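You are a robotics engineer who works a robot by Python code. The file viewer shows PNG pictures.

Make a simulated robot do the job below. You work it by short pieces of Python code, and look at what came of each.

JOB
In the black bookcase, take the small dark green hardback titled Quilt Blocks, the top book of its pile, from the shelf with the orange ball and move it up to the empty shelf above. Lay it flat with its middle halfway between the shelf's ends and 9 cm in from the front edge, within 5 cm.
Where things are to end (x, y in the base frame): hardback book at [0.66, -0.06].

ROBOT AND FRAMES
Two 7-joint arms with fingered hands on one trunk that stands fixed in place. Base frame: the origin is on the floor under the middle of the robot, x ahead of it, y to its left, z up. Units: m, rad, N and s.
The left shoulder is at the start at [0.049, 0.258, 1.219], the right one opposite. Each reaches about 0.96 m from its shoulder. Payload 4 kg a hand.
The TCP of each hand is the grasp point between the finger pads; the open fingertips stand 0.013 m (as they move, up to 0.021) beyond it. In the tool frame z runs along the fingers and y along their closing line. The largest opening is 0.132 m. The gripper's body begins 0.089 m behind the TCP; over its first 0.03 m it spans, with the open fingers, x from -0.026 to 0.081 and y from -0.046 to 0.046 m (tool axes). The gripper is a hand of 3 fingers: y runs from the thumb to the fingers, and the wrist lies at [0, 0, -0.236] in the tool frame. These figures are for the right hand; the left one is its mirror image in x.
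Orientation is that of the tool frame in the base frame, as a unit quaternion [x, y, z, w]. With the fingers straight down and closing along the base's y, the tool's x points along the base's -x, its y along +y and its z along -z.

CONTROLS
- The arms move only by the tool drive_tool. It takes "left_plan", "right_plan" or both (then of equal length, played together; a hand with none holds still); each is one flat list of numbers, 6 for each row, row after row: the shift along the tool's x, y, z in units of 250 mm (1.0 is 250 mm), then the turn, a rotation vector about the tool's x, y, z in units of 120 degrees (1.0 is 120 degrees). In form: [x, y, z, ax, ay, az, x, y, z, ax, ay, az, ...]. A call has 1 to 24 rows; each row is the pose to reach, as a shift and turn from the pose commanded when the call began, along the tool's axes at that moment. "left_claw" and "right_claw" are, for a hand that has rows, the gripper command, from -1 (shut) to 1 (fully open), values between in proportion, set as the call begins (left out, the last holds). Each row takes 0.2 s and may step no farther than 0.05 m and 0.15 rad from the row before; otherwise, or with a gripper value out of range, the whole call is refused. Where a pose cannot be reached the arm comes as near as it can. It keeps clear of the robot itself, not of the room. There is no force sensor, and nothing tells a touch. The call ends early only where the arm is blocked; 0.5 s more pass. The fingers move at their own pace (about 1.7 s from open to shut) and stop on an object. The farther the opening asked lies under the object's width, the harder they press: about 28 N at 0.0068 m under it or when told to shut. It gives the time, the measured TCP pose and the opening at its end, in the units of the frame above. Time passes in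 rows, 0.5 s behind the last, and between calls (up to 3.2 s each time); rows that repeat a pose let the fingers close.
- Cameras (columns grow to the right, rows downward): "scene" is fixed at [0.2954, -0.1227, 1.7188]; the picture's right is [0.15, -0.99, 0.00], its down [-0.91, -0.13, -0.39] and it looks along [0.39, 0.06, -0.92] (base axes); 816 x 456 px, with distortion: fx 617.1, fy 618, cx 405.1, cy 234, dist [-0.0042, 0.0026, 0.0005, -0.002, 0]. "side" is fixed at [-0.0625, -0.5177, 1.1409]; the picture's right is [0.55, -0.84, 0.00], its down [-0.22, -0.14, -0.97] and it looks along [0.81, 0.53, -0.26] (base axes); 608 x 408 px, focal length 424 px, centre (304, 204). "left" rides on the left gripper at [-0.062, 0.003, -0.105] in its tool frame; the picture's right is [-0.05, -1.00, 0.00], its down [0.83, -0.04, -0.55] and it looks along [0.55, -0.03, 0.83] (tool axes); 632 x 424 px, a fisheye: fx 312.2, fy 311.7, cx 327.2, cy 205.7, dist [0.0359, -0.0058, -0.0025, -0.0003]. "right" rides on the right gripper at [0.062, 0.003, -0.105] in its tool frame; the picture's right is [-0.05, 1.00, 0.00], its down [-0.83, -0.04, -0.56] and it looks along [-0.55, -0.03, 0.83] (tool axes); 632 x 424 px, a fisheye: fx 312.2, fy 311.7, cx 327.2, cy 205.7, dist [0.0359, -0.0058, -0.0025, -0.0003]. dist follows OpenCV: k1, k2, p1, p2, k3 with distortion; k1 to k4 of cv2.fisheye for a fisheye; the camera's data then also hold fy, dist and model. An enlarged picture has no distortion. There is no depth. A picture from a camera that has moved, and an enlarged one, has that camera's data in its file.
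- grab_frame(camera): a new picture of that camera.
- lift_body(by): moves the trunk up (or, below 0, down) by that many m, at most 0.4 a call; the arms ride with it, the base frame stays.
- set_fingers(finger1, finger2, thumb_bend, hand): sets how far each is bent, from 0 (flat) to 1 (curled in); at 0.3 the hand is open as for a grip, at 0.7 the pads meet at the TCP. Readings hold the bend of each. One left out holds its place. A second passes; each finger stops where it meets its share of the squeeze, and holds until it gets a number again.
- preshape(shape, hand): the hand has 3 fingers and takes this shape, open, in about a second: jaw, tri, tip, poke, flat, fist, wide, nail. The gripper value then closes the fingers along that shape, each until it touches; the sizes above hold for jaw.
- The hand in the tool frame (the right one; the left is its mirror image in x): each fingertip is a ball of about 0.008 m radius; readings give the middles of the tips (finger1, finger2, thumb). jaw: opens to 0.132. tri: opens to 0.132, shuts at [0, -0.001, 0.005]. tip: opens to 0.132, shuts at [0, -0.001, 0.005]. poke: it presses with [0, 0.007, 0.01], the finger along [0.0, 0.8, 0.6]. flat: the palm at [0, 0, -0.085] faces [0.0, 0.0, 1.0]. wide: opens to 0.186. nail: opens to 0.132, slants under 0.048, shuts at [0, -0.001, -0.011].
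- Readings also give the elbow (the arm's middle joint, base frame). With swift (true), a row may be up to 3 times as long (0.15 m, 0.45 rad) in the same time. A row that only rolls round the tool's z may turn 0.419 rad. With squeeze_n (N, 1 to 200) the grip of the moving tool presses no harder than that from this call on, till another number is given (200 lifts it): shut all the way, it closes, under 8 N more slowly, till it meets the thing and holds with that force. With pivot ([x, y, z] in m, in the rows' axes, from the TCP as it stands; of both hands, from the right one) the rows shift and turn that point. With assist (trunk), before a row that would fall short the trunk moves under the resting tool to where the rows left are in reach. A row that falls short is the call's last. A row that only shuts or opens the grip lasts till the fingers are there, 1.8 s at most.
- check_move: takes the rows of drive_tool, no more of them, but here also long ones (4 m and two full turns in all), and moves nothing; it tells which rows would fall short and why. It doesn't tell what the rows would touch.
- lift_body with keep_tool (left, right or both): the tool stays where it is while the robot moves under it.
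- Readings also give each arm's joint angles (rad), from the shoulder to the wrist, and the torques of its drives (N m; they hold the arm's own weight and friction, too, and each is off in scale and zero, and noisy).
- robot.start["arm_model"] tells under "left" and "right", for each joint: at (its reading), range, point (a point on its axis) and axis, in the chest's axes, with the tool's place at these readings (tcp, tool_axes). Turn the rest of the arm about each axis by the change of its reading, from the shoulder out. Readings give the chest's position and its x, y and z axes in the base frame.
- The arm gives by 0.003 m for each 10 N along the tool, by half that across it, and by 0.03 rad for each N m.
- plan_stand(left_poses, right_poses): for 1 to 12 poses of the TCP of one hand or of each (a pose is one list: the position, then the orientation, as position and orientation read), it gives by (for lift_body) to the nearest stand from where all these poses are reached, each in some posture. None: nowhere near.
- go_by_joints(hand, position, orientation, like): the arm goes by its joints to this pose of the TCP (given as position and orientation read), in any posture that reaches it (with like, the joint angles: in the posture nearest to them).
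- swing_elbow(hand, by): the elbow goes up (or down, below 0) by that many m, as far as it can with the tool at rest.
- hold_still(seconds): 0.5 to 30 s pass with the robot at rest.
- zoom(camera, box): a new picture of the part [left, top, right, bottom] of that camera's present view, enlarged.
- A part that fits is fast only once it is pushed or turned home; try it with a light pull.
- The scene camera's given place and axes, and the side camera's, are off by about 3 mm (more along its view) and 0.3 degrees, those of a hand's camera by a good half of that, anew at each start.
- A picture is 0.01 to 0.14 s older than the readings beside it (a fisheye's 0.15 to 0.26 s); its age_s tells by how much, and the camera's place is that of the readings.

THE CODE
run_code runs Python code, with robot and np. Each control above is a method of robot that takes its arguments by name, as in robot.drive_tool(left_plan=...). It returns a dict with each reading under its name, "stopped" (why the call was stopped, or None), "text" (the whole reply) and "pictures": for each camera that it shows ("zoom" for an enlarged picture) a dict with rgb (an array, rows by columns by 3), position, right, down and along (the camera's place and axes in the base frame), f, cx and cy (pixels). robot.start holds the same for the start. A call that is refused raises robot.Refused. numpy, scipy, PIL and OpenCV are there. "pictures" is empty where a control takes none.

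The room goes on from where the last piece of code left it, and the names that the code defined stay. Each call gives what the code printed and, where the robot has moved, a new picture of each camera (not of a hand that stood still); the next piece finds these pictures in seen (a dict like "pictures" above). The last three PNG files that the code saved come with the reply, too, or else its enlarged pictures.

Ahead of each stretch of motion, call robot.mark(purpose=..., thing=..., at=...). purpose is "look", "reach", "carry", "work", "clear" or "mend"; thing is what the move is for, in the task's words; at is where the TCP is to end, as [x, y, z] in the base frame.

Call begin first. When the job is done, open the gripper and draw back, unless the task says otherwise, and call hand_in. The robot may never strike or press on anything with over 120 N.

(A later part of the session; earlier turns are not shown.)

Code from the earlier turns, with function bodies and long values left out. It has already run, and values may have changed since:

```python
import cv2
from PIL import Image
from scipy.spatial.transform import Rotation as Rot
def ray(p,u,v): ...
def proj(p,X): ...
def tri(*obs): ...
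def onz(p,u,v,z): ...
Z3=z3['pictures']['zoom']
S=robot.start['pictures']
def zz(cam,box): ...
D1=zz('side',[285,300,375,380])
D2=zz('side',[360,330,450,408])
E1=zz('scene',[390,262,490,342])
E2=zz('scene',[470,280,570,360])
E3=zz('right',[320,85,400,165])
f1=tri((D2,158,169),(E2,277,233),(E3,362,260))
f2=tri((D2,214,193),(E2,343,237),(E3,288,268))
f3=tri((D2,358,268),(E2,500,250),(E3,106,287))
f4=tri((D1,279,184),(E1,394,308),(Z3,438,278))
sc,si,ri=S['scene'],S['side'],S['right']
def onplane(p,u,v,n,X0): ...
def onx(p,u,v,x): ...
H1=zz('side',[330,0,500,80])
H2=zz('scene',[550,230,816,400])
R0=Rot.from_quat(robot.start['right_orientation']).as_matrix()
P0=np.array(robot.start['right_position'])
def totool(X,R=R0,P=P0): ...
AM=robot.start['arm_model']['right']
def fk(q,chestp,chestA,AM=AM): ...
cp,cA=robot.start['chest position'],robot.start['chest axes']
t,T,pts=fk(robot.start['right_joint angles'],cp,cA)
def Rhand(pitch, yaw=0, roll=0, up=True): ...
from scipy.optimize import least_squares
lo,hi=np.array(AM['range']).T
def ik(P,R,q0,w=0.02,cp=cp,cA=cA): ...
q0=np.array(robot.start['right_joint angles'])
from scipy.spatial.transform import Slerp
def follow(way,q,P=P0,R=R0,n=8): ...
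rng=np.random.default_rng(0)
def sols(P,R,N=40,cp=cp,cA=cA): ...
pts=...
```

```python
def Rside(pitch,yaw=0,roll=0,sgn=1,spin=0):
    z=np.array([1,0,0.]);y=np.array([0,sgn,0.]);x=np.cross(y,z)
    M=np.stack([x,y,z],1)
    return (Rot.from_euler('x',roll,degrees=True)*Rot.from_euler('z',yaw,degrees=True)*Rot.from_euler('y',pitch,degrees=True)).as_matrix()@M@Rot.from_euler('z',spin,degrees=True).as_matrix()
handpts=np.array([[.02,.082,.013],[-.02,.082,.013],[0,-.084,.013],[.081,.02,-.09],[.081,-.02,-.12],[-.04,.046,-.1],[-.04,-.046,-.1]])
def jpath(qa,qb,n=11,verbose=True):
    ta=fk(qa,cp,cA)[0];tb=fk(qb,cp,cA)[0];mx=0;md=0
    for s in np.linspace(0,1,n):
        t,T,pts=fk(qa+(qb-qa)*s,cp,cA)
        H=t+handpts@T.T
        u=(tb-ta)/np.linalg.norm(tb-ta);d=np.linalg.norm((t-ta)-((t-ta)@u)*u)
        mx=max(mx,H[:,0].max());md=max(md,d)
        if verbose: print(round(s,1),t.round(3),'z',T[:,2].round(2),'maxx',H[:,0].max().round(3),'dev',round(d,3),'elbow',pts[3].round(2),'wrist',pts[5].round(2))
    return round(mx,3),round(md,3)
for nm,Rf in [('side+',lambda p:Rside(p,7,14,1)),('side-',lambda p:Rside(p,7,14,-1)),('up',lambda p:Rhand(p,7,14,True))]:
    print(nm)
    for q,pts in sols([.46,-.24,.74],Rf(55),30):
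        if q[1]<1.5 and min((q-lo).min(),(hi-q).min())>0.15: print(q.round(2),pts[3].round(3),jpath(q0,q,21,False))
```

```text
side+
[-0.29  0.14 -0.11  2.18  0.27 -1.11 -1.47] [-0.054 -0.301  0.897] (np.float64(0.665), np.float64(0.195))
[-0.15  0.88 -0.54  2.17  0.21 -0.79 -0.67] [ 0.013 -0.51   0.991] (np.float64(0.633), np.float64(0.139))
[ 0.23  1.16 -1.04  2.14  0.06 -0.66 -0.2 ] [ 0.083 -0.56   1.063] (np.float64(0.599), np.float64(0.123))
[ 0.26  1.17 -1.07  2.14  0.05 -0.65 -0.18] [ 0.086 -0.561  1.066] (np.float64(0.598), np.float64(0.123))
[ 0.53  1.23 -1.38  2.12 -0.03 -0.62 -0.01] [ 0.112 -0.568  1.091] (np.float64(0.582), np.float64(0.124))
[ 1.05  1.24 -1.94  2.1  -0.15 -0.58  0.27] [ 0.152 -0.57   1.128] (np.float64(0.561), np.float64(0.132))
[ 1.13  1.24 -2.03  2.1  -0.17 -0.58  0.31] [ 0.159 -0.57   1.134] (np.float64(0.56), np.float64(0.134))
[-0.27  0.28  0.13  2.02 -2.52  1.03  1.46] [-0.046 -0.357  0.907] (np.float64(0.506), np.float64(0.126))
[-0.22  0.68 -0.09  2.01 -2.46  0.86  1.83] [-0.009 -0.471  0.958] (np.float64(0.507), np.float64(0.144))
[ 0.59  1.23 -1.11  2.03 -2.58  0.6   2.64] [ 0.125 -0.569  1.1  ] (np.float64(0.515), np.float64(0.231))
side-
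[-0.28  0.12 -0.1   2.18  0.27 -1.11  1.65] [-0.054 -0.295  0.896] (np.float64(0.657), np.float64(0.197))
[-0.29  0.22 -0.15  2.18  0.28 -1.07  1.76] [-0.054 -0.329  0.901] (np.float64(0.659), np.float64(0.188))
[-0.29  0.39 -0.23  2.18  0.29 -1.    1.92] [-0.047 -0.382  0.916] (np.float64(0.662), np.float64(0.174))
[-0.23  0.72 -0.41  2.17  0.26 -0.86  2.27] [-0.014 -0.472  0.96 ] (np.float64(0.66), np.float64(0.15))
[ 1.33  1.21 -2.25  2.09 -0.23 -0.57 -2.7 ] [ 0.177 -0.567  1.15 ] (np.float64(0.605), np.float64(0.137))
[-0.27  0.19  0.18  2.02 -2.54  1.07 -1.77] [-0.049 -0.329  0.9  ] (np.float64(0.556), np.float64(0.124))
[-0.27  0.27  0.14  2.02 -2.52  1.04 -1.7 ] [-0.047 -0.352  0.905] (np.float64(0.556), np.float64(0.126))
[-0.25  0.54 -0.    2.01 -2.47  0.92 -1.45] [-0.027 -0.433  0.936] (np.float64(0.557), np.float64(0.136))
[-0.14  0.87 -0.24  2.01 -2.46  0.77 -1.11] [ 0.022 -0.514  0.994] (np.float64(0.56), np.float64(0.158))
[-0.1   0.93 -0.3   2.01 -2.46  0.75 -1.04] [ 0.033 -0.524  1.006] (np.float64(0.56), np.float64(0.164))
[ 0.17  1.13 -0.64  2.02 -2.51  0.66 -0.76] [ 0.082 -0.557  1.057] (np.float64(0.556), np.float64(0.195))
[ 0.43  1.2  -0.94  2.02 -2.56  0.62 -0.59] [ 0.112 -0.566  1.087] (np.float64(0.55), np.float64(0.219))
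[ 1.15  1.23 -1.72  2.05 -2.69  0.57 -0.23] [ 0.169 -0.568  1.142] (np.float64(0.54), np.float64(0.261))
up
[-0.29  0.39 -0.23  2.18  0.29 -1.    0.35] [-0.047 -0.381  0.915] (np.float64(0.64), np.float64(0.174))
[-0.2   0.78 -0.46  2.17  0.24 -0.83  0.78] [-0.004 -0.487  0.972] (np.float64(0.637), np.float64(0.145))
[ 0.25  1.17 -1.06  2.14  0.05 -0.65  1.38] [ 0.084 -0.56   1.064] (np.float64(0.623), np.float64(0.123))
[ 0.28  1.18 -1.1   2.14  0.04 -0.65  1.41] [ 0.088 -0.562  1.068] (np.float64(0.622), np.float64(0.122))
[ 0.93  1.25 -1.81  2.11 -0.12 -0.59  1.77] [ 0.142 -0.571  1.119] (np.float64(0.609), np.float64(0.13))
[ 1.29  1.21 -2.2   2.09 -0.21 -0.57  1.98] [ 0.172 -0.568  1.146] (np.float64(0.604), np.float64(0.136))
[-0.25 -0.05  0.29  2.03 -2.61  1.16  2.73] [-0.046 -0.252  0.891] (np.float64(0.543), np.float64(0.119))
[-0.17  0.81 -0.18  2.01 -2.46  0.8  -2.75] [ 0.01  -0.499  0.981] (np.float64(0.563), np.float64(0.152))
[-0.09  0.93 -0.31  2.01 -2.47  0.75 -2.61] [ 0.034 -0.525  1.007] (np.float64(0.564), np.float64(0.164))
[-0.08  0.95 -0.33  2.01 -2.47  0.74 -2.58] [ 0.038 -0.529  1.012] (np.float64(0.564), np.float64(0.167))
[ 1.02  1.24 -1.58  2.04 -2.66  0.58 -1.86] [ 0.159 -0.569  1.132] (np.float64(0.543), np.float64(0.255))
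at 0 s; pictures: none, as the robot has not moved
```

```python
def onaxis(p,u,v,x,y):
    o,d=ray(p,u,v);t=((x-o[0])*d[0]+(y-o[1])*d[1])/(d[0]**2+d[1]**2);return o+t*d
cR=onaxis(sc,762,229,.466,-.3244);cL=onaxis(sc,74,117,.482,.09);print(cR,cL)
for u,v in [(718,215),(740,168),(770,155),(735,285),(775,302)]: print(onz(sc,u,v,cR[2]-0.02)-cR)
for u,v in [(160,115),(100,166),(20,130),(130,20)]: print(onz(sc,u,v,cL[2]-0.02)-cL)
def fa(q):
    t,T,pts=fk(q,cp,cA)
    # forearm end (foot of joint 6 on joint 5's axis)
    ax=[np.array(a,float) for a in AM['axis']]
    for i in range(7):
        Rm=Rot.from_rotvec(ax[i]/np.linalg.norm(ax[i])*(q[i]-AM['at'][i])).as_matrix()
        for j in range(i+1,7): ax[j]=Rm@ax[j]
    a5=np.array(cA).T@ax[4];a5/=np.linalg.norm(a5)
    return pts[4]+a5*((pts[5]-pts[4])@a5)
def follow(way,q,P,R,n=8):
    for (P1,R1) in way:
        sl=Slerp([0,1],Rot.from_matrix([R,R1]))
        for s in np.linspace(0,1,n+1)[1:]:
            q,e,er,pts=ik(P+(np.array(P1)-P)*s,sl(s).as_matrix(),q)
        P,R=np.array(P1),R1
        print(P,'q',q.round(2),'err',round(e,4),round(er,3),'elb',pts[3].round(2),'p5',pts[4].round(2),'faend',fa(q).round(3),'wr',pts[5].round(3))
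    return q
Ppre=np.array([.46,-.24,.74]);Rs=Rside(55,7,14,1)
for qs,up in [([-0.27,0.28,0.13,2.02,-2.52,1.03,1.46],False),([-0.29,0.39,-0.23,2.18,0.29,-1.0,-1.22],False),([-0.29,0.39,-0.23,2.18,0.29,-1.0,-1.22],True)]:
    print(qs,up)
    follow([(Ppre,Rs),([.75,-.235,.67],Rs),([.755,-.23,.63],Rs),([.69,-.23,.63],Rs),([.5,-.23,.68],Rhand(15,7,14,up)),([.56,-.22,.628],Rhand(0,7,14,up)),([.43,-.22,.68],Rhand(0,7,0,up)),([.43,-.1,1.0],Rhand(0,7,0,up)),([.55,-.06,.965],Rhand(0,7,0,up)),([.59,-.06,1.04],Rhand(0,7,0,up))],np.array(qs),Ppre,Rs)
```

```text
[ 0.475  -0.3161  1.3759] [0.4704 0.0991 1.4122]
[ 0.0164  0.0164 -0.02  ]
[ 0.054  -0.0002 -0.02  ]
[ 0.0672 -0.0211 -0.02  ]
[-0.0306  0.0084 -0.02  ]
[-0.0382 -0.0153 -0.02  ]
[ 0.0206 -0.0382 -0.02  ]
[-0.0198 -0.0133 -0.02  ]
[-0.0025  0.0441 -0.02  ]
[ 0.091   0.0045 -0.02  ]
[-0.27, 0.28, 0.13, 2.02, -2.52, 1.03, 1.46] False
[ 0.46 -0.24  0.74] q [-0.27  0.28  0.13  2.02 -2.52  1.03  1.46] err 0.0 0.0 elb [-0.05 -0.36  0.91] p5 [ 0.07 -0.37  0.89] faend [ 0.327 -0.365  0.904] wr [ 0.325 -0.303  0.924]
[ 0.75  -0.235  0.67 ] q [ 0.67  0.13  0.04  0.76 -2.55  0.78  1.13] err 0.0 0.0 elb [ 0.25 -0.3   0.95] p5 [ 0.36 -0.32  0.89] faend [ 0.6   -0.353  0.824] wr [ 0.615 -0.298  0.854]
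[ 0.755 -0.23   0.63 ] q [ 0.77  0.1   0.09  0.47 -2.49  0.63  0.95] err 0.0 0.0 elb [ 0.28 -0.3   0.97] p5 [ 0.37 -0.31  0.89] faend [ 0.596 -0.342  0.779] wr [ 0.62  -0.293  0.814]
[ 0.69 -0.23  0.63] q [ 0.46  0.13  0.05  0.94 -2.53  0.76  1.14] err 0.0 0.0 elb [ 0.19 -0.3   0.91] p5 [ 0.3  -0.32  0.85] faend [ 0.54  -0.349  0.784] wr [ 0.555 -0.293  0.814]
[ 0.5  -0.23  0.68] q [-0.26  0.39 -0.17  1.59 -2.86 -0.19  0.29] err 0.0 0.0 elb [-0.04 -0.38  0.91] p5 [ 0.06 -0.38  0.84] faend [ 0.286 -0.336  0.735] wr [ 0.273 -0.272  0.733]
[ 0.56  -0.22   0.628] q [ 0.09  0.24 -0.29  0.94 -2.86 -0.74  0.26] err 0.0 0.0 elb [ 0.07 -0.33  0.89] p5 [ 0.14 -0.33  0.79] faend [ 0.333 -0.313  0.622] wr [ 0.325 -0.248  0.621]
[ 0.43 -0.22  0.68] q [-0.37  0.32 -0.19  1.48 -2.81 -0.63 -0.08] err 0.0 0.0 elb [-0.08 -0.36  0.92] p5 [ 0.   -0.35  0.82] faend [ 0.203 -0.313  0.674] wr [ 0.195 -0.249  0.68 ]
[ 0.43 -0.1   1.  ] q [-0.68 -0.11 -0.23  2.44 -2.82  0.11 -0.55] err 0.0 0.0 elb [-0.17 -0.21  0.96] p5 [-0.05 -0.2   0.94] faend [ 0.202 -0.184  0.966] wr [ 0.195 -0.129  1.   ]
[ 0.55  -0.06   0.965] q [-0.29 -0.27 -0.19  2.08 -2.86  0.17 -0.59] err 0.0 0.0 elb [-0.05 -0.16  0.91] p5 [ 0.07 -0.15  0.89] faend [ 0.322 -0.142  0.928] wr [ 0.315 -0.089  0.965]
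[ 0.59 -0.06  1.04] q [-0.14 -0.4  -0.14  2.12 -2.86  0.37 -0.68] err 0.0035 0.023 elb [-0.   -0.12  0.91] p5 [ 0.12 -0.12  0.92] faend [ 0.363 -0.146  0.993] wr [ 0.356 -0.096  1.034]
[-0.29, 0.39, -0.23, 2.18, 0.29, -1.0, -1.22] False
[ 0.46 -0.24  0.74] q [-0.29  0.39 -0.23  2.18  0.29 -1.   -1.22] err 0.0 0.0 elb [-0.05 -0.38  0.92] p5 [ 0.07 -0.34  0.9 ] faend [ 0.3   -0.243  0.926] wr [ 0.325 -0.303  0.924]
[ 0.75  -0.235  0.67 ] q [ 0.65  0.18 -0.41  0.99  0.54 -0.78 -1.47] err 0.0 0.0 elb [ 0.24 -0.31  0.94] p5 [ 0.36 -0.29  0.9 ] faend [ 0.602 -0.235  0.866] wr [ 0.615 -0.298  0.854]
[ 0.755 -0.23   0.63 ] q [ 0.73  0.13 -0.44  0.75  0.61 -0.65 -1.56] err 0.0 0.0 elb [ 0.27 -0.29  0.96] p5 [ 0.37 -0.28  0.9 ] faend [ 0.612 -0.23   0.829] wr [ 0.62  -0.293  0.814]
[ 0.69 -0.23  0.63] q [ 0.46  0.21 -0.39  1.16  0.47 -0.75 -1.43] err 0.0 0.0 elb [ 0.19 -0.32  0.91] p5 [ 0.3  -0.3   0.86] faend [ 0.54  -0.23   0.824] wr [ 0.555 -0.293  0.814]
[ 0.5  -0.23  0.68] q [-0.3  -0.14  0.05  1.5  -0.84  0.34 -2.26] err 0.0 0.0 elb [-0.06 -0.21  0.9 ] p5 [ 0.03 -0.21  0.81] faend [ 0.255 -0.222  0.695] wr [ 0.273 -0.272  0.733]
[ 0.56  -0.22   0.628] q [ 0.09 -0.26  0.28  0.88 -0.58  0.81 -2.72] err 0.0 0.0 elb [ 0.07 -0.18  0.89] p5 [ 0.13 -0.17  0.78] faend [ 0.318 -0.184  0.609] wr [ 0.325 -0.248  0.621]
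[ 0.43 -0.22  0.68] q [-0.36 -0.37  0.24  1.41 -0.76  0.77 -2.78] err 0.0 0.0 elb [-0.07 -0.14  0.92] p5 [-0.   -0.15  0.82] faend [ 0.188 -0.188  0.657] wr [ 0.195 -0.249  0.68 ]
[ 0.43 -0.1   1.  ] q [-0.77 -0.33 -0.52  2.33 -1.09  0.01 -2.65] err 0.0 0.0 elb [-0.18 -0.13  1.  ] p5 [-0.06 -0.1   0.97] faend [ 0.188 -0.072  0.969] wr [ 0.195 -0.129  1.   ]
[ 0.55  -0.06   0.965] q [-0.32 -0.4  -0.39  1.96 -1.1  -0.09 -2.55] err 0.0 0.0 elb [-0.06 -0.11  0.93] p5 [ 0.06 -0.08  0.91] faend [ 0.309 -0.035  0.929] wr [ 0.315 -0.089  0.965]
[ 0.59 -0.06  1.04] q [-0.06 -0.23 -0.51  2.03 -0.86 -0.46 -2.64] err 0.0 0.0 elb [ 0.02 -0.16  0.89] p5 [ 0.13 -0.11  0.91] faend [ 0.348 -0.032  1.008] wr [ 0.355 -0.089  1.04 ]
[-0.29, 0.39, -0.23, 2.18, 0.29, -1.0, -1.22] True
[ 0.46 -0.24  0.74] q [-0.29  0.39 -0.23  2.18  0.29 -1.   -1.22] err 0.0 0.0 elb [-0.05 -0.38  0.92] p5 [ 0.07 -0.34  0.9 ] faend [ 0.3   -0.243  0.926] wr [ 0.325 -0.303  0.924]
[ 0.75  -0.235  0.67 ] q [ 0.65  0.18 -0.41  0.99  0.54 -0.78 -1.47] err 0.0 0.0 elb [ 0.24 -0.31  0.94] p5 [ 0.36 -0.29  0.9 ] faend [ 0.602 -0.235  0.866] wr [ 0.615 -0.298  0.854]
[ 0.755 -0.23   0.63 ] q [ 0.73  0.13 -0.44  0.75  0.61 -0.65 -1.56] err 0.0 0.0 elb [ 0.27 -0.29  0.96] p5 [ 0.37 -0.28  0.9 ] faend [ 0.612 -0.23   0.829] wr [ 0.62  -0.293  0.814]
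[ 0.69 -0.23  0.63] q [ 0.46  0.21 -0.39  1.16  0.47 -0.75 -1.43] err 0.0 0.0 elb [ 0.19 -0.32  0.91] p5 [ 0.3  -0.3   0.86] faend [ 0.54  -0.23   0.824] wr [ 0.555 -0.293  0.814]
[ 0.5  -0.23  0.68] q [-0.34 -0.02  0.03  1.83  1.41 -0.21 -1.22] err 0.0 0.0 elb [-0.07 -0.25  0.9 ] p5 [ 0.04 -0.25  0.85] faend [ 0.286 -0.262  0.796] wr [ 0.273 -0.272  0.733]
[ 0.56  -0.22   0.628] q [ 0.06 -0.28  0.55  1.19  2.06 -0.79 -2.22] err 0.0 0.0 elb [ 0.06 -0.18  0.89] p5 [ 0.14 -0.21  0.8 ] faend [ 0.33  -0.299  0.662] wr [ 0.325 -0.248  0.621]
[ 0.43 -0.22  0.68] q [-0.38 -0.4   0.43  1.72  1.99 -0.77 -2.28] err 0.0 0.0 elb [-0.08 -0.14  0.93] p5 [ 0.   -0.18  0.84] faend [ 0.201 -0.291  0.73 ] wr [ 0.195 -0.249  0.68 ]
[ 0.43 -0.1   1.  ] q [-0.82 -0.4  -0.64  2.49 -0.06 -0.16 -0.67] err 0.0001 0.0 elb [-0.18 -0.11  1.02] p5 [-0.06 -0.08  1.01] faend [ 0.189 -0.078  1.041] wr [ 0.195 -0.129  1.   ]
[ 0.55  -0.06   0.965] q [-0.32 -0.4  -0.39  1.96 -1.1  -0.09  0.59] err 0.0 0.0 elb [-0.06 -0.11  0.93] p5 [ 0.06 -0.08  0.91] faend [ 0.309 -0.035  0.929] wr [ 0.315 -0.089  0.965]
[ 0.59 -0.06  1.04] q [-0.06 -0.24 -0.51  2.03 -0.86 -0.46  0.5 ] err 0.0 0.0 elb [ 0.02 -0.16  0.89] p5 [ 0.13 -0.11  0.91] faend [ 0.348 -0.032  1.009] wr [ 0.355 -0.089  1.04 ]
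at 0 s; pictures: none, as the robot has not moved
```

```python
res=[]
for x in (0.30,0.36,0.42):
  for y in (-0.24,-0.32):
    for z in (0.68,0.76):
      for pit in (35,50):
        R=Rside(pit,7,14,-1)
        for qs in ([-0.29,0.39,-0.23,2.18,0.29,-0.8,1.9],[-0.2,0.8,-0.5,2.1,0.2,-0.6,2.3]):
            q,e,er,pts=ik(np.array([x,y,z]),R,np.array(qs))
            if e<2e-3: res.append((jpath(q0,q,21,False),x,y,z,pit,q.round(2),pts[3].round(2)))
res.sort(key=lambda r:r[0][0])
for r in res[:30]: print(float(r[0][0]),float(r[0][1]),*r[1:])
```

```text
0.515 0.08 0.3 -0.24 0.76 35 [-0.99  0.26 -0.16  2.31 -0.2  -0.18  2.04] [-0.23 -0.34  1.04]
0.524 0.085 0.3 -0.24 0.76 35 [-0.99  0.18 -0.14  2.37  0.09 -0.24  1.7 ] [-0.24 -0.32  1.04]
0.531 0.104 0.3 -0.32 0.76 35 [-1.06  0.45  0.03  2.29 -0.01 -0.09  2.09] [-0.22 -0.41  1.07]
0.542 0.103 0.3 -0.24 0.76 50 [-0.92  0.59 -0.21  2.43 -0.15 -0.56  2.29] [-0.18 -0.44  1.05]
0.542 0.107 0.3 -0.32 0.76 35 [-1.05  0.41  0.05  2.34  0.29 -0.15  1.78] [-0.23 -0.39  1.07]
0.547 0.091 0.3 -0.24 0.68 35 [-0.86  0.21 -0.18  2.06 -0.12 -0.06  1.95] [-0.21 -0.32  1.01]
0.553 0.098 0.3 -0.24 0.68 35 [-0.87  0.18 -0.16  2.11  0.15 -0.11  1.66] [-0.21 -0.32  1.01]
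0.553 0.077 0.36 -0.24 0.76 35 [-0.79  0.34 -0.2   2.26 -0.21 -0.31  2.16] [-0.19 -0.37  1.  ]
0.555 0.127 0.3 -0.32 0.76 50 [-1.08  0.7   0.07  2.41  0.14 -0.41  2.19] [-0.18 -0.48  1.09]
0.556 0.109 0.3 -0.24 0.76 50 [-0.92  0.31 -0.14  2.47  0.1  -0.65  1.83] [-0.21 -0.36  1.03]
0.56 0.098 0.3 -0.32 0.68 35 [-0.9   0.41 -0.06  2.04  0.03  0.02  2.02] [-0.2  -0.39  1.03]
0.562 0.085 0.36 -0.24 0.76 35 [-0.8   0.2  -0.15  2.31  0.08 -0.38  1.76] [-0.2  -0.32  0.99]
0.567 0.103 0.3 -0.32 0.68 35 [-0.9   0.41 -0.05  2.09  0.28 -0.03  1.76] [-0.2  -0.39  1.03]
0.567 0.098 0.36 -0.32 0.76 35 [-0.87  0.52 -0.02  2.24  0.01 -0.21  2.17] [-0.18 -0.43  1.03]
0.568 0.109 0.3 -0.24 0.68 50 [-0.81  0.51 -0.27  2.18 -0.17 -0.42  2.26] [-0.17 -0.42  1.01]
0.577 0.097 0.36 -0.24 0.68 35 [-0.7   0.25 -0.2   2.01 -0.15 -0.16  2.05] [-0.17 -0.34  0.97]
0.578 0.116 0.3 -0.32 0.68 50 [-0.9   0.67 -0.1   2.16  0.05 -0.3   2.22] [-0.16 -0.47  1.05]
0.579 0.123 0.3 -0.24 0.68 50 [-0.82  0.29 -0.17  2.23  0.12 -0.5   1.8 ] [-0.2  -0.35  1.  ]
0.579 0.125 0.3 -0.32 0.76 50 [-1.    0.46  0.12  2.46  0.44 -0.58  1.75] [-0.21 -0.41  1.06]
0.579 0.102 0.36 -0.32 0.76 35 [-0.85  0.41  0.03  2.3   0.32 -0.3   1.79] [-0.19 -0.4   1.02]
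0.583 0.11 0.36 -0.24 0.68 35 [-0.7   0.18 -0.17  2.07  0.14 -0.22  1.7 ] [-0.18 -0.32  0.97]
0.583 0.103 0.36 -0.24 0.76 50 [-0.68  0.7  -0.27  2.36 -0.06 -0.66  2.37] [-0.12 -0.47  1.01]
0.589 0.1 0.36 -0.32 0.68 35 [-0.73  0.45 -0.1   2.    0.02 -0.08  2.09] [-0.16 -0.4   0.99]
0.591 0.082 0.42 -0.24 0.76 35 [-0.59  0.42 -0.25  2.18 -0.19 -0.41  2.26] [-0.13 -0.39  0.96]
0.593 0.121 0.36 -0.32 0.76 50 [-0.85  0.8  -0.    2.35  0.2  -0.51  2.26] [-0.13 -0.5   1.06]
0.595 0.13 0.3 -0.32 0.68 50 [-0.88  0.49 -0.02  2.22  0.37 -0.42  1.78] [-0.19 -0.42  1.03]
0.595 0.114 0.36 -0.24 0.76 50 [-0.69  0.35 -0.16  2.4   0.14 -0.78  1.89] [-0.16 -0.37  0.97]
0.597 0.112 0.36 -0.32 0.68 35 [-0.73  0.41 -0.07  2.05  0.31 -0.14  1.77] [-0.17 -0.39  0.99]
0.598 0.097 0.42 -0.24 0.76 35 [-0.6   0.22 -0.16  2.24  0.09 -0.49  1.81] [-0.15 -0.33  0.95]
0.601 0.116 0.36 -0.24 0.68 50 [-0.6   0.59 -0.34  2.12 -0.1  -0.51  2.33] [-0.12 -0.44  0.98]
at 0 s; pictures: none, as the robot has not moved
```

```python
boxes={'low':([.572,-.404,.52],[.84,.275,.54]),'mid':([.572,-.404,.933],[.84,.275,.954]),'top':([.572,-.404,1.208],[.84,.275,1.234]),
 'rwall':([.565,-.9,0],[.9,-.404,2]),'lwall':([.565,.275,0],[.9,.3,2]),'back':([.838,-.404,0],[.9,.275,2])}
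def bdist(X,b):
    X=np.atleast_2d(X);return np.linalg.norm(np.maximum(np.maximum(np.array(b[0])-X,X-np.array(b[1])),0),axis=1)
def spheres(q,half=0.074):
    t,T,pts=fk(q,cp,cA);L=[]
    for p,r in [([.012,half,.008],.009),([-.012,half,.008],.009),([0,-half,.008],.009),([0,.057,-.048],.024),([0,-.057,-.048],.014),([0,0,-.11],.05),([.062,0,-.11],.025),([0,0,-.17],.05),([0,0,-.236],.058)]:
        L.append((t+T@np.array(p),r))
    fe=fa(q)
    for s in np.linspace(0,1,6): L.append((fe+(pts[4]-fe)*s,.05))
    L.append((pts[3],.07))
    return L
def clear(q,half=0.074):
    best=(9,)
    for i,(c,r) in enumerate(spheres(q,half)):
        for k,b in boxes.items():
            d=bdist(c,b)[0]-r
            if d<best[0]: best=(round(float(d),3),k,i)
    return best
for x,y,z,pit in [(.33,-.24,.78,35),(.36,-.24,.78,35),(.36,-.24,.82,35),(.40,-.24,.78,35),(.40,-.24,.78,25),(.36,-.24,.76,25)]:
    q,e,er,pts=ik(np.array([x,y,z]),Rside(pit,7,14,-1),np.array([-0.29,0.39,-0.23,2.18,0.29,-0.8,1.9]))
    print((x,y,z,pit),q.round(2),min(clear(q0+(q-q0)*s) for s in np.linspace(0,1,31)),jpath(q0,q,21,False))
q,e,er,pts=ik(np.array([.35,-.24,.78]),Rside(35,7,14,-1),np.array([-0.29,0.39,-0.23,2.18,0.29,-0.8,1.9]))
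jpath(q0,q)
def rows_from(P,R,poses):
    out=[]
    for Pi,Ri in poses:
        out+=list(R.T@(np.array(Pi)-P)/0.25)+list(Rot.from_matrix(R.T@Ri).as_rotvec()/np.radians(120))
    return [float(v) for v in out]
print(robot.check_move(right_plan=rows_from(P0,R0,[([.42,-.27,.9],Rside(55,7,14,1)),([.48,-.24,.74],Rside(55,7,14,1)),([.755,-.23,.64],Rside(55,7,14,1))]))['text'])
```

```text
(0.33, -0.24, 0.78, 35) [-0.92  0.19 -0.14  2.4   0.08 -0.35  1.74] (0.03, 'rwall', 9) (np.float64(0.536), np.float64(0.086))
(0.36, -0.24, 0.78, 35) [-0.81  0.2  -0.15  2.37  0.07 -0.42  1.77] (0.03, 'rwall', 9) (np.float64(0.556), np.float64(0.085))
(0.36, -0.24, 0.82, 35) [-0.84  0.21 -0.14  2.49  0.06 -0.5   1.8 ] (0.031, 'rwall', 9) (np.float64(0.546), np.float64(0.089))
(0.4, -0.24, 0.78, 35) [-0.68  0.22 -0.16  2.32  0.08 -0.5   1.81] (0.012, 'mid', 1) (np.float64(0.582), np.float64(0.088))
(0.4, -0.24, 0.78, 25) [-0.71  0.13 -0.15  2.25  0.1  -0.24  1.71] (0.026, 'mid', 1) (np.float64(0.564), np.float64(0.07))
(0.36, -0.24, 0.76, 25) [-0.82  0.14 -0.15  2.23  0.12 -0.12  1.66] (0.03, 'rwall', 9) (np.float64(0.545), np.float64(0.069))
0.0 [ 0.462 -0.324  1.183] z [ 0. -0. -1.] maxx 0.502 dev 0.0 elbow [ 0.13 -0.49  1.46] wrist [ 0.46 -0.32  1.42]
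0.1 [ 0.467 -0.296  1.125] z [ 0.01  0.33 -0.94] maxx 0.509 dev 0.026 elbow [ 0.13 -0.54  1.4 ] wrist [ 0.46 -0.37  1.35]
0.2 [ 0.471 -0.268  1.083] z [ 0.06  0.61 -0.79] maxx 0.512 dev 0.051 elbow [ 0.12 -0.57  1.33] wrist [ 0.46 -0.41  1.27]
0.3 [ 0.475 -0.247  1.054] z [ 0.17  0.79 -0.59] maxx 0.521 dev 0.07 elbow [ 0.1  -0.59  1.26] wrist [ 0.43 -0.43  1.19]
0.4 [ 0.481 -0.238  1.028] z [ 0.33  0.86 -0.38] maxx 0.538 dev 0.082 elbow [ 0.07 -0.6   1.19] wrist [ 0.4  -0.44  1.12]
0.5 [ 0.485 -0.242  0.999] z [ 0.51  0.83 -0.22] maxx 0.549 dev 0.085 elbow [ 0.02 -0.59  1.12] wrist [ 0.36 -0.44  1.05]
0.6 [ 0.481 -0.253  0.962] z [ 0.69  0.71 -0.14] maxx 0.546 dev 0.083 elbow [-0.03 -0.56  1.07] wrist [ 0.32 -0.42  1.  ]
0.7 [ 0.466 -0.265  0.916] z [ 0.82  0.55 -0.16] maxx 0.525 dev 0.076 elbow [-0.08 -0.51  1.03] wrist [ 0.27 -0.4   0.95]
0.8 [ 0.437 -0.27   0.866] z [ 0.88  0.4  -0.25] maxx 0.489 dev 0.062 elbow [-0.13 -0.46  1.01] wrist [ 0.23 -0.36  0.93]
0.9 [ 0.397 -0.263  0.818] z [ 0.88  0.29 -0.39] maxx 0.441 dev 0.037 elbow [-0.17 -0.39  1.  ] wrist [ 0.19 -0.33  0.91]
1.0 [ 0.35 -0.24  0.78] z [ 0.81  0.24 -0.53] maxx 0.382 dev 0.0 elbow [-0.21 -0.32  1.  ] wrist [ 0.16 -0.3   0.91]
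every row is in reach
right fingertips at the last pose, as now bent (base frame): [[0.74, -0.157, 0.65], [0.759, -0.158, 0.664], [0.767, -0.301, 0.622]]
at 0 s; pictures: scene, side
```

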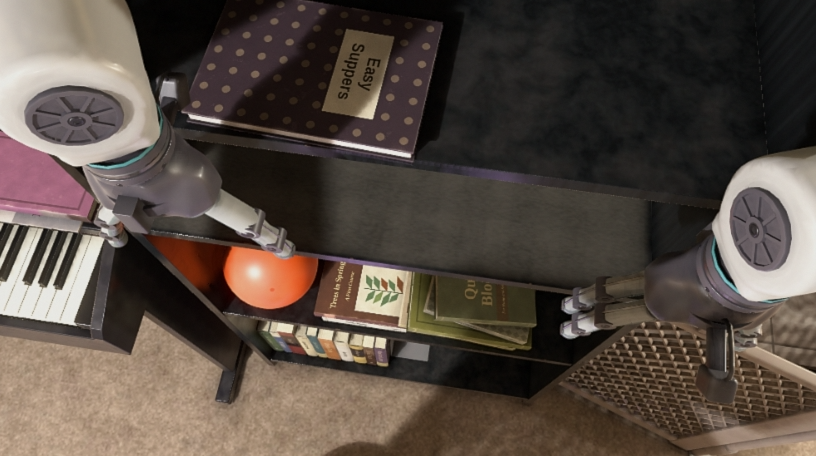

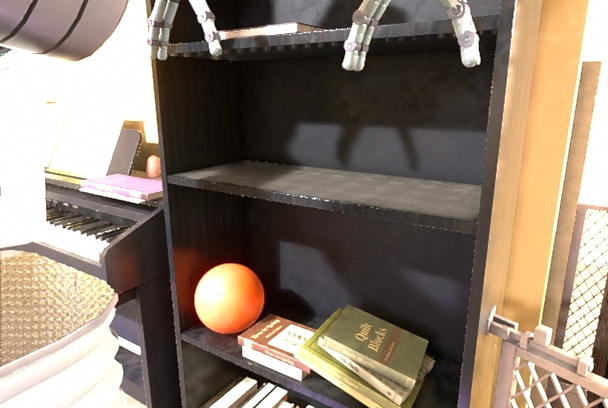

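```python
le=S['left']
for nm,u,v,zs in [('seat corner',430,300,(0,.3,.45)),('seat',470,215,(0,.3,.45)),('arm',500,172,(.45,.6)),('back',590,250,(.6,.9,1.0)),('back2',625,280,(.6,.9,1.0))]:
    print(nm,[onz(le,u,v,z).round(2) for z in zs])
print(proj(le,[[-.25,-.33,.95],[-.1,-.55,1.0],[-.25,-.33,0.0],[-.25,-.33,0.5]]))
L1=zz('left',[380,120,632,400])
```

```text
seat corner [array([-1.08, -0.7 ,  0.  ]), array([-0.71, -0.52,  0.3 ]), array([-0.52, -0.43,  0.45])]
seat [array([-0.35, -0.74,  0.  ]), array([-0.15, -0.55,  0.3 ]), array([-0.05, -0.46,  0.45])]
arm [array([ 0.14, -0.52,  0.45]), array([ 0.21, -0.41,  0.6 ])]
back [array([-0.09, -1.01,  0.6 ]), array([ 0.17, -0.55,  0.9 ]), array([ 0.26, -0.39,  1.  ])]
back2 [array([-0.31, -1.49,  0.6 ]), array([ 0.05, -0.83,  0.9 ]), array([ 0.17, -0.61,  1.  ])]
[[461.8207 372.902 ]
 [555.2517 350.6168]
 [403.1767 195.1796]
 [428.3285 265.0359]]
at 0 s; pictures: 019_zoom.png
```

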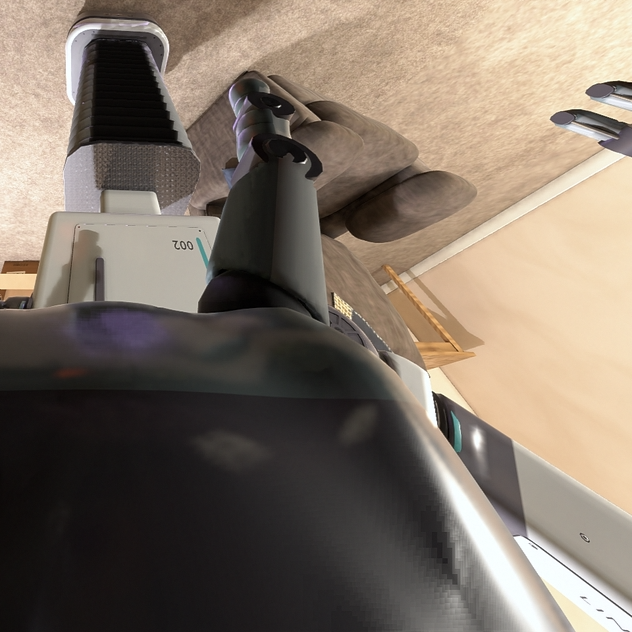

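```python
def quat(R): return [float(v) for v in Rot.from_matrix(R).as_quat()]
def Rhook(p): return Rside(p,7.5,14.2,-1,-6.7)
Pp=np.array([.35,-.24,.78]);Rp=Rhook(35)
q,e,er,pts=ik(Pp,Rp,np.array([-0.29,0.39,-0.23,2.18,0.29,-0.8,1.9]))
print(q,jpath(q0,q,21,False))
robot.mark(purpose='reach',thing='the Quilt Blocks hardback',at=[0.757,-0.232,0.622])
def show(r):
    global last
    last=r
    print('stopped',r['stopped'],'t',r['time'])
    for k in ('right_position','right_orientation','right_finger_gap','right_bend','right_fingertips','right_joint angles','right_joint torques','right_elbow','chest position','left_position'): print(k,r.get(k))
r=robot.go_by_joints(hand='right',position=[float(v) for v in Pp],orientation=quat(Rp),like=[float(v) for v in q])
show(r);print(r['text'][:300])
```

```text
[-0.8502  0.2403 -0.1506  2.3752  0.0377 -0.377   1.7133] (np.float64(0.546), np.float64(0.084))
stopped None t 5.8
right_position [0.3492, -0.2402, 0.7799]
right_orientation [0.872, 0.053, 0.472, -0.113]
right_finger_gap 0.1322
right_bend [0.3, 0.3, 0.3]
right_fingertips [[0.012, 0.0737, 0.0048], [-0.013, 0.0736, 0.0055], [0.0002, -0.0757, 0.0039]]
right_joint angles [-0.859, 0.272, -0.155, 2.375, -0.01, -0.36, 1.78]
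right_joint torques [-3.03, 1.99, 1.4, 7.9, -0.59, 0.89, 0.11]
right_elbow [-0.2045, -0.3426, 1.0056]
chest position [0.011, -0.0007, 1.2214]
left_position [0.4813, 0.091, 1.2102]
time: 5.8
left_position: [0.4813, 0.091, 1.2102]
left_orientation: [0.001, 1.0, 0.0, 0.0]
left_finger_gap: 0.132
left_shape: jaw
left_bend: [0.3, 0.3, 0.3]
left_fingertips: [[-0.0123, 0.0747, 0.0048], [0.0117, 0.0742, 0.0046], [-0.0001, -0.0746, 0.004]]
left_joint angles: [1.873, 0.52, -1.223, 1.534
at 6 s; pictures: scene, right, side
```

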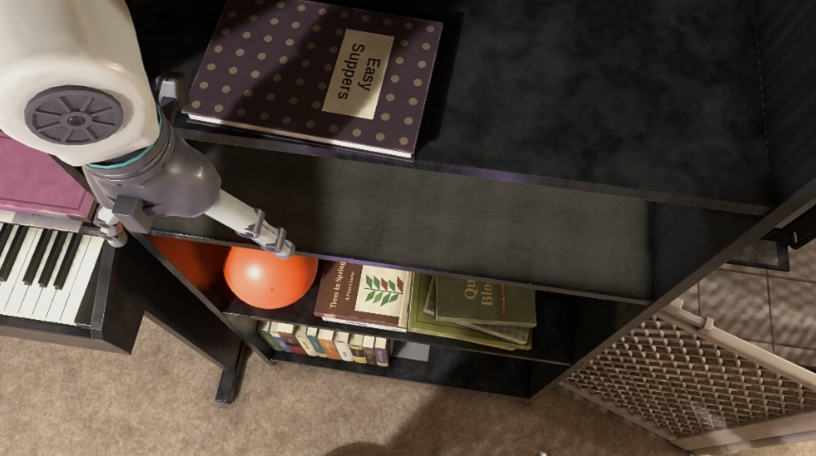

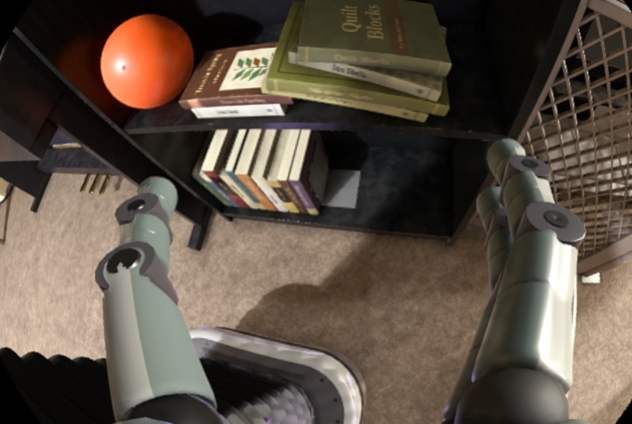

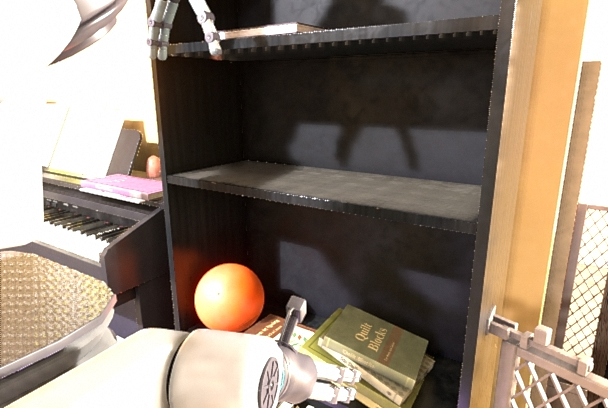

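```python
V1=seen['right']
G1=zz('right',[255,0,465,130])
print({a:b for a,b in G1.items() if a!='rgb'})
def overlay(p,pts,name,scale=1):
    im=np.ascontiguousarray(p['rgb']).copy()
    if scale!=1: im=cv2.resize(im,None,fx=scale,fy=scale,interpolation=cv2.INTER_CUBIC)
    for (u,v) in proj(p,pts):
        cv2.drawMarker(im,(int(round((u+.5)*scale-.5)),int(round((v+.5)*scale-.5))),(255,0,255),cv2.MARKER_CROSS,9,1)
    Image.fromarray(im).save(name)
FL=f4[0];FR=f3[0]
el=(FL-FR)/np.linalg.norm(FL-FR);nb=np.array([0,-.2463,.9692]);nb-=el*(nb@el);nb/=np.linalg.norm(nb);ew=np.cross(el,nb)
print(el,ew,nb)
BL=FL+ew*0.138;BR=FR+ew*0.138
P_all=[FL,FR,BL,BR,FL-nb*.023,FR-nb*.023,[0.5886,-0.3073,0.5931],[0.5883,-0.3035,0.5744],[0.6111,-0.1151,0.6408],[0.5771,-0.0855,0.6169],[0.585,-0.3193,0.5732],f1[0],f2[0]]
overlay(G1,P_all,'o1.png',1.5)
```

```text
{'position': array([ 0.2995, -0.2692,  0.8852]), 'right': array([ 0.1699, -0.9662, -0.1936]), 'down': array([-0.9157, -0.0822, -0.3934]), 'along': array([ 0.3642,  0.2442, -0.8988]), 'f': 769.7, 'cx': 209.2, 'cy': 727.1, 'age_s': 0.185}
[-0.1317  0.9607  0.2443] [0.9913 0.1277 0.0324] [ 0.     -0.2465  0.9692]
at 6 s; pictures: o1.png
```

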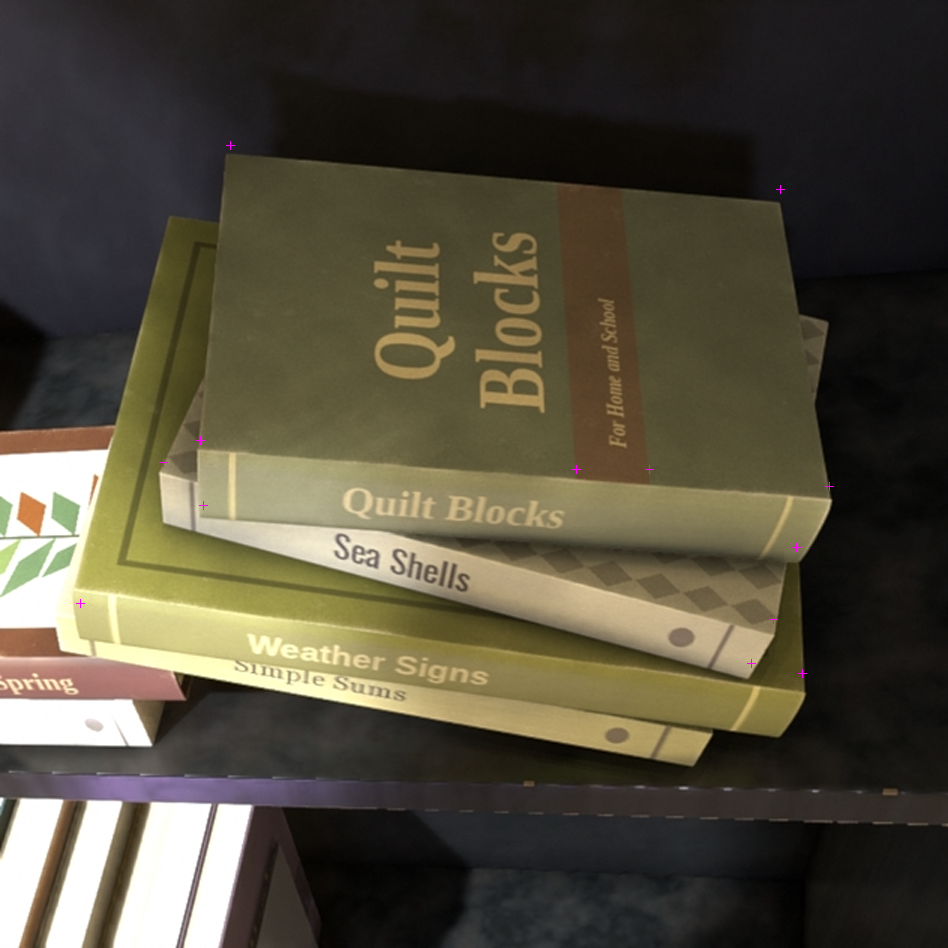

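```python
g=lambda U,V:((U+.5)/1.5-.5,(V+.5)/1.5-.5)
OBS=[]  # (picture, camera key, view key, name, u, v)
def add(p,cam,view,d):
    for k,(u,v) in d.items(): OBS.append((p,cam,view,k,u,v))
add(G1,'right','v1',dict(FL=g(199,450),FR=g(831,498),BL=g(226,154),BR=g(780,202),FLb=g(202,518),FRb=g(796,562),bFL=g(576,480),bFR=g(650,484),SFL=g(160,472),SFR=g(776,635),SFRb=g(751,678),SBR=g(828,321),WFR=g(806,692),chip=g(529,784),chip2=g(890,792),Sdot=g(681,637),Udot=g(617,735),WFL=g(74,588),F=g(617,447)))
add(D2,'side',None,dict(bFL=(158,169),bFR=(214,193),FR=(358,268),BR=(426,58),SFR=(293,356),SFRb=(277,397),SBR=(461,163),Sdot=(221,332),FRb=(340,317),F=(202,160)))
add(D1,'side',None,dict(FL=(279,184),FLb=(265,229),BL=(396,21),SFL=(251,191),WFL=(151,242)))
add(E1,'scene',None,dict(FL=(394,308),FLb=(375,328),SFL=(329,264),WFL=(232,373)))
add(E2,'scene',None,dict(bFL=(277,233),bFR=(343,237),FR=(500,250),SFR=(444,354),SFRb=(424,364),Sdot=(362,336),Udot=(289,376),chip=(193,398),chip2=(549,451),WFR=(472,379),F=(316,190),uchip=(466,22)))
add(E3,'right','v0',dict(bFL=(362,260),bFR=(288,268),FR=(106,287),SFR=(141,160),SFRb=(151,141),SBR=(108,607),Sdot=(229,159),Udot=(280,98),chip=(369,54),WFR=(95,131),F=(322,314)))
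add(Z3,'right','v0',dict(FL=(438,278),SFL=(466,295),WFL=(517,220),uchip=(331,504)))
add(H1,'side',None,dict(tip0=(68,228),th0=(497,213)))
KNOWN={'tip0':P0+R0@np.array(robot.start['right_fingertips'][0]),'th0':P0+R0@np.array(robot.start['right_fingertips'][2])}
def pert(p,d):
    C=np.stack([p['right'],p['down'],p['along']],1)
    C2=C@Rot.from_rotvec(d[3:]).as_matrix();q=dict(p);q['position']=np.array(p['position'])+C@d[:3]
    q['right'],q['down'],q['along']=C2.T;return q
def BA():
    global CAM,PT
    names=sorted({o[3] for o in OBS});cams=['side','scene','right'];views=sorted({o[2] for o in OBS if o[2]})
    X0=[KNOWN[n] if n in KNOWN else tri(*[(o[0],o[4],o[5]) for o in OBS if o[3]==n])[0] for n in names]
    keys=cams+views;nc=len(keys)
    sig=np.array([[.003,.003,.005,.005,.005,.005]]*2+[[.002,.002,.003,.003,.003,.003]]+[[.0007]*3+[.0015]*3]*len(views))
    def res(x):
        D=x[:6*nc].reshape(nc,6);X=x[6*nc:].reshape(-1,3);out=[]
        for p,cam,view,k,u,v in OBS:
            d=D[keys.index(cam)]+(D[keys.index(view)] if view else 0)
            Xk=X[names.index(k)];e=(proj(pert(p,d),Xk)[0]-[u,v])/p['f']*np.linalg.norm(Xk-p['position'])
            out+=list(e/0.0006)
        for k in KNOWN:
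            if k in names: out+=list((X[names.index(k)]-KNOWN[k])/0.0012)
        return np.r_[out,(D/sig).ravel()]
    s=least_squares(res,np.r_[np.zeros(6*nc),np.ravel(X0)],loss='soft_l1',x_scale=0.002)
    CAM=dict(zip(keys,s.x[:6*nc].reshape(nc,6)));PT=dict(zip(names,s.x[6*nc:].reshape(-1,3)))
    print('rms',np.sqrt(np.mean(s.fun**2)))
    for k in keys: print(k,CAM[k])
    for k in names: print(k,PT[k])
BA()
```

```text
rms 0.4164630984075303
side [ 0.0001  0.0001 -0.0029  0.0016 -0.0024  0.0069]
scene [ 0.0011 -0.0017 -0.001  -0.0032 -0.001   0.0001]
right [-0.0006 -0.0026  0.0003 -0.0001  0.0004 -0.0012]
v0 [-0.0001 -0.0001 -0.     -0.0002 -0.0003  0.0001]
v1 [ 0.     -0.0001  0.0001  0.0001  0.0004 -0.0003]
BL [ 0.73   -0.1178  0.6651]
BR [ 0.7517 -0.3009  0.6199]
F [ 0.6228 -0.2559  0.6315]
FL [ 0.5915 -0.1375  0.6621]
FLb [ 0.5901 -0.1323  0.6404]
FR [ 0.6166 -0.3189  0.6153]
FRb [ 0.6175 -0.3133  0.5912]
SBR [ 0.7346 -0.3225  0.5887]
SFL [ 0.6076 -0.1152  0.6428]
SFR [ 0.5855 -0.3071  0.5938]
SFRb [ 0.5852 -0.303   0.5752]
Sdot [ 0.5878 -0.28    0.5905]
Udot [ 0.5801 -0.262   0.553 ]
WFL [ 0.5722 -0.0895  0.63  ]
WFR [ 0.5831 -0.3203  0.5709]
bFL [ 0.6068 -0.2449  0.6335]
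bFR [ 0.6093 -0.2662  0.6295]
chip [ 0.5722 -0.2323  0.5353]
chip2 [ 0.572  -0.3538  0.5348]
th0 [ 0.4656 -0.3987  1.1747]
tip0 [ 0.4541 -0.251   1.1751]
uchip [ 0.5717 -0.2481  0.9525]
at 6 s; pictures: none, as the robot has not moved
```

```python
from scipy.interpolate import PchipInterpolator
FL,FR,BL,BR=[PT[k] for k in ('FL','FR','BL','BR')]
el=(FL-FR+BL-BR);el/=np.linalg.norm(el);ew=(BL-FL+BR-FR);ew-=el*(ew@el);ew/=np.linalg.norm(ew);nb=np.cross(ew,el)
print(el,ew,nb)
CMD=[Pp.copy(),Rp.copy()]
def path(way,n,ease=True):
    P,R=CMD
    Ps=[P]+[np.array(w[0],float) for w in way];Rs_=[R]+[w[1] for w in way]
    rv=np.array([Rot.from_matrix(R.T@Ri).as_rotvec() for Ri in Rs_]);Ps=np.array(Ps)
    d=np.maximum(np.linalg.norm(np.diff(Ps,axis=0),axis=1),[0.3*np.linalg.norm(Rot.from_matrix(a.T@b).as_rotvec()) for a,b in zip(Rs_[:-1],Rs_[1:])])
    s=np.r_[0,np.cumsum(np.maximum(d,1e-4))];s/=s[-1]
    fP=PchipInterpolator(s,Ps);fR=PchipInterpolator(s,rv)
    t=np.arange(1,n+1)/n
    if ease:
        tt=np.linspace(0,1,401);v=np.minimum(1,np.minimum(tt/0.2+.12,(1-tt)/0.3+.08));c=np.r_[0,np.cumsum((v[1:]+v[:-1])/2)];t=np.interp(t,tt,c/c[-1])
    return [(fP(x),R@Rot.from_rotvec(fR(x)).as_matrix()) for x in t]
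def steps(poses):
    L=[tuple(CMD)]+poses
    return round(max(np.linalg.norm(a[0]-b[0]) for a,b in zip(L[:-1],L[1:])),4),round(max(np.linalg.norm(Rot.from_matrix(a[1].T@b[1]).as_rotvec()) for a,b in zip(L[:-1],L[1:])),3)
def chk(poses):
    print('steps',steps(poses));print(robot.check_move(right_plan=rows_from(*CMD,poses))['text'])
def drive(poses,**kw):
    r=robot.drive_tool(right_plan=rows_from(*CMD,poses),**kw)
    CMD[0],CMD[1]=np.array(poses[-1][0]),poses[-1][1]
    show(r)
    Rm=Rot.from_quat(r['right_orientation']).as_matrix()
    print('pos err',np.array(r['right_position'])-CMD[0],'rot err',Rot.from_matrix(Rm@CMD[1].T).as_rotvec())
    print('tips',tips(r))
    return r
def tips(r):
    Rm=Rot.from_quat(r['right_orientation']).as_matrix()
    return np.array(r['right_position'])+np.array(r['right_fingertips'])@Rm.T
def Rb(pitch,spin=-6.7):
    z=ew*np.cos(np.radians(pitch))-nb*np.sin(np.radians(pitch));y=-el
    return np.stack([np.cross(y,z),y,z],1)@Rot.from_euler('z',spin,degrees=True).as_matrix()
BM=(BL+BR)/2
tipmid=np.array([-.006,0,.012])
def hookpose(w,h,pitch,s=-0.02):
    R=Rb(pitch);return (BM+el*s+ew*w+nb*h-R@tipmid,R)
A=hookpose(-0.06,0.036,48)
po=path([A],13)
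chk(po);print(A[0])
q=np.array(last['right_joint angles'])
for P_,R_ in po+[hookpose(0.005,0.022,52),hookpose(0.022,-0.009,55)]:
    q,e,er,pts=ik(P_,R_,q);print(P_,q.round(2),clear(q,.051),fa(q).round(3))
```

```text
[-0.1237  0.9621  0.2429] [0.9923 0.1216 0.0236] [ 0.0068 -0.2439  0.9698]
steps (np.float64(0.0333), np.float64(0.023))
every row is in reach
right fingertips at the last pose, as now bent (base frame): [[0.708, -0.317, 0.676], [0.691, -0.318, 0.66], [0.667, -0.174, 0.693]]
[ 0.6804 -0.2476  0.6837]
[ 0.36   -0.2402  0.7771] [-0.81  0.27 -0.16  2.35 -0.   -0.39  1.79] (0.207, 'rwall', 0) [ 0.149 -0.236  0.901]
[ 0.3822 -0.2407  0.7706] [-0.72  0.29 -0.17  2.31  0.02 -0.45  1.8 ] (0.188, 'rwall', 0) [ 0.172 -0.237  0.897]
[ 0.4137 -0.2415  0.7614] [-0.6   0.31 -0.18  2.25  0.06 -0.52  1.81] (0.163, 'rwall', 0) [ 0.206 -0.239  0.892]
[ 0.4456 -0.2422  0.7521] [-0.49  0.33 -0.2   2.19  0.1  -0.58  1.82] (0.14, 'rwall', 0) [ 0.241 -0.241  0.887]
[ 0.4776 -0.2429  0.7428] [-0.37  0.35 -0.22  2.11  0.14 -0.63  1.83] (0.121, 'rwall', 0) [ 0.275 -0.242  0.882]
[ 0.5095 -0.2437  0.7335] [-0.26  0.36 -0.25  2.03  0.18 -0.66  1.83] (0.098, 'rwall', 3) [ 0.311 -0.243  0.877]
[ 0.5415 -0.2444  0.7242] [-0.14  0.36 -0.27  1.93  0.23 -0.69  1.82] (0.079, 'rwall', 3) [ 0.346 -0.244  0.872]
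[ 0.5734 -0.2451  0.7149] [-0.03  0.36 -0.3   1.83  0.27 -0.71  1.8 ] (0.069, 'rwall', 3) [ 0.382 -0.245  0.868]
[ 0.6054 -0.2459  0.7056] [ 0.08  0.35 -0.32  1.72  0.32 -0.73  1.78] (0.067, 'rwall', 3) [ 0.418 -0.246  0.864]
[ 0.6359 -0.2465  0.6967] [ 0.18  0.34 -0.35  1.6   0.37 -0.73  1.75] (0.065, 'mid', 8) [ 0.453 -0.247  0.86 ]
[ 0.6589 -0.2471  0.69  ] [ 0.26  0.32 -0.37  1.51  0.4  -0.73  1.73] (0.048, 'mid', 8) [ 0.48  -0.247  0.857]
[ 0.6738 -0.2474  0.6857] [ 0.32  0.31 -0.38  1.44  0.43 -0.73  1.71] (0.04, 'mid', 8) [ 0.497 -0.248  0.856]
[ 0.6804 -0.2476  0.6837] [ 0.34  0.31 -0.39  1.41  0.44 -0.73  1.7 ] (0.037, 'mid', 8) [ 0.505 -0.248  0.855]
[ 0.7458 -0.2362  0.6719] [ 0.61  0.22 -0.45  1.05  0.55 -0.72  1.6 ] (0.024, 'mid', 9) [ 0.587 -0.237  0.859]
[ 0.7631 -0.2265  0.6424] [ 0.76  0.15 -0.49  0.75  0.64 -0.66  1.5 ] (0.029, 'mid', 10) [ 0.62  -0.228  0.841]
at 6 s; pictures: scene, side
```

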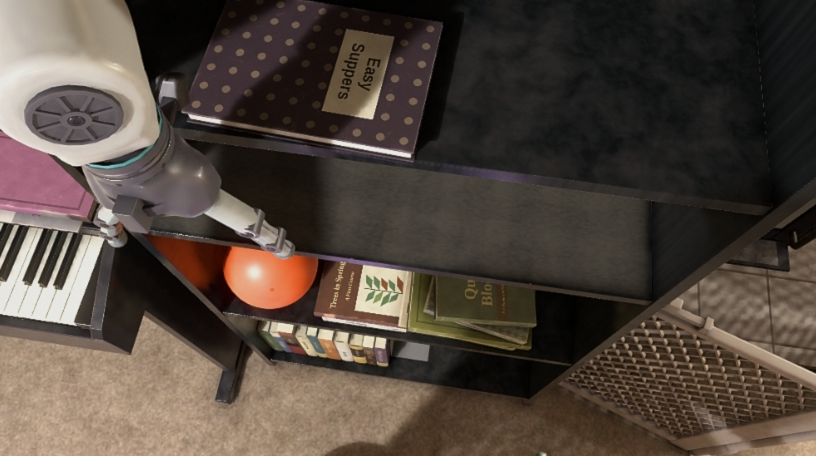

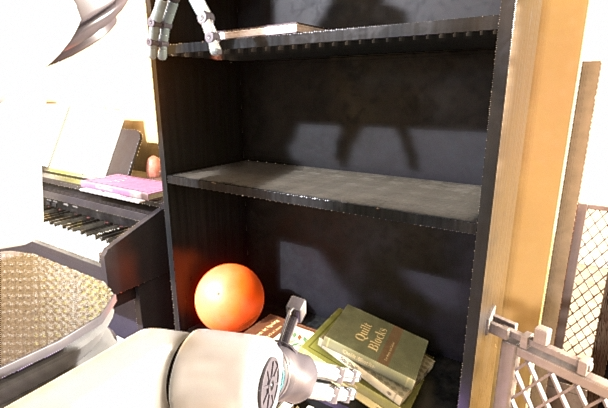

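```python
robot.mark(purpose='reach',thing='the Quilt Blocks hardback',at=[0.763,-0.227,0.642])
r=drive(po,right_claw=0.3)
```

```text
stopped None t 9.0
right_position [0.681, -0.2475, 0.684]
right_orientation [0.921, 0.066, 0.366, -0.116]
right_finger_gap 0.0857
right_bend [0.44, 0.44, 0.45]
right_fingertips [[0.0124, 0.0514, 0.0064], [-0.012, 0.0516, 0.0059], [0.0007, -0.0522, 0.004]]
right_joint angles [0.326, 0.3, -0.368, 1.428, 0.433, -0.738, 1.691]
right_joint torques [10.94, 2.26, 4.37, 7.6, -0.68, 0.82, 0.17]
right_elbow [0.1453, -0.3486, 0.9033]
chest position [0.0126, -0.0006, 1.2216]
left_position [0.4811, 0.0913, 1.2107]
pos err [0.0006 0.0001 0.0003] rot err [ 0.0017  0.0011 -0.0029]
tips [[ 0.7048 -0.2949  0.6795]
 [ 0.6869 -0.2962  0.663 ]
 [ 0.6734 -0.1961  0.6903]]
at 9 s; pictures: scene, right, side
```

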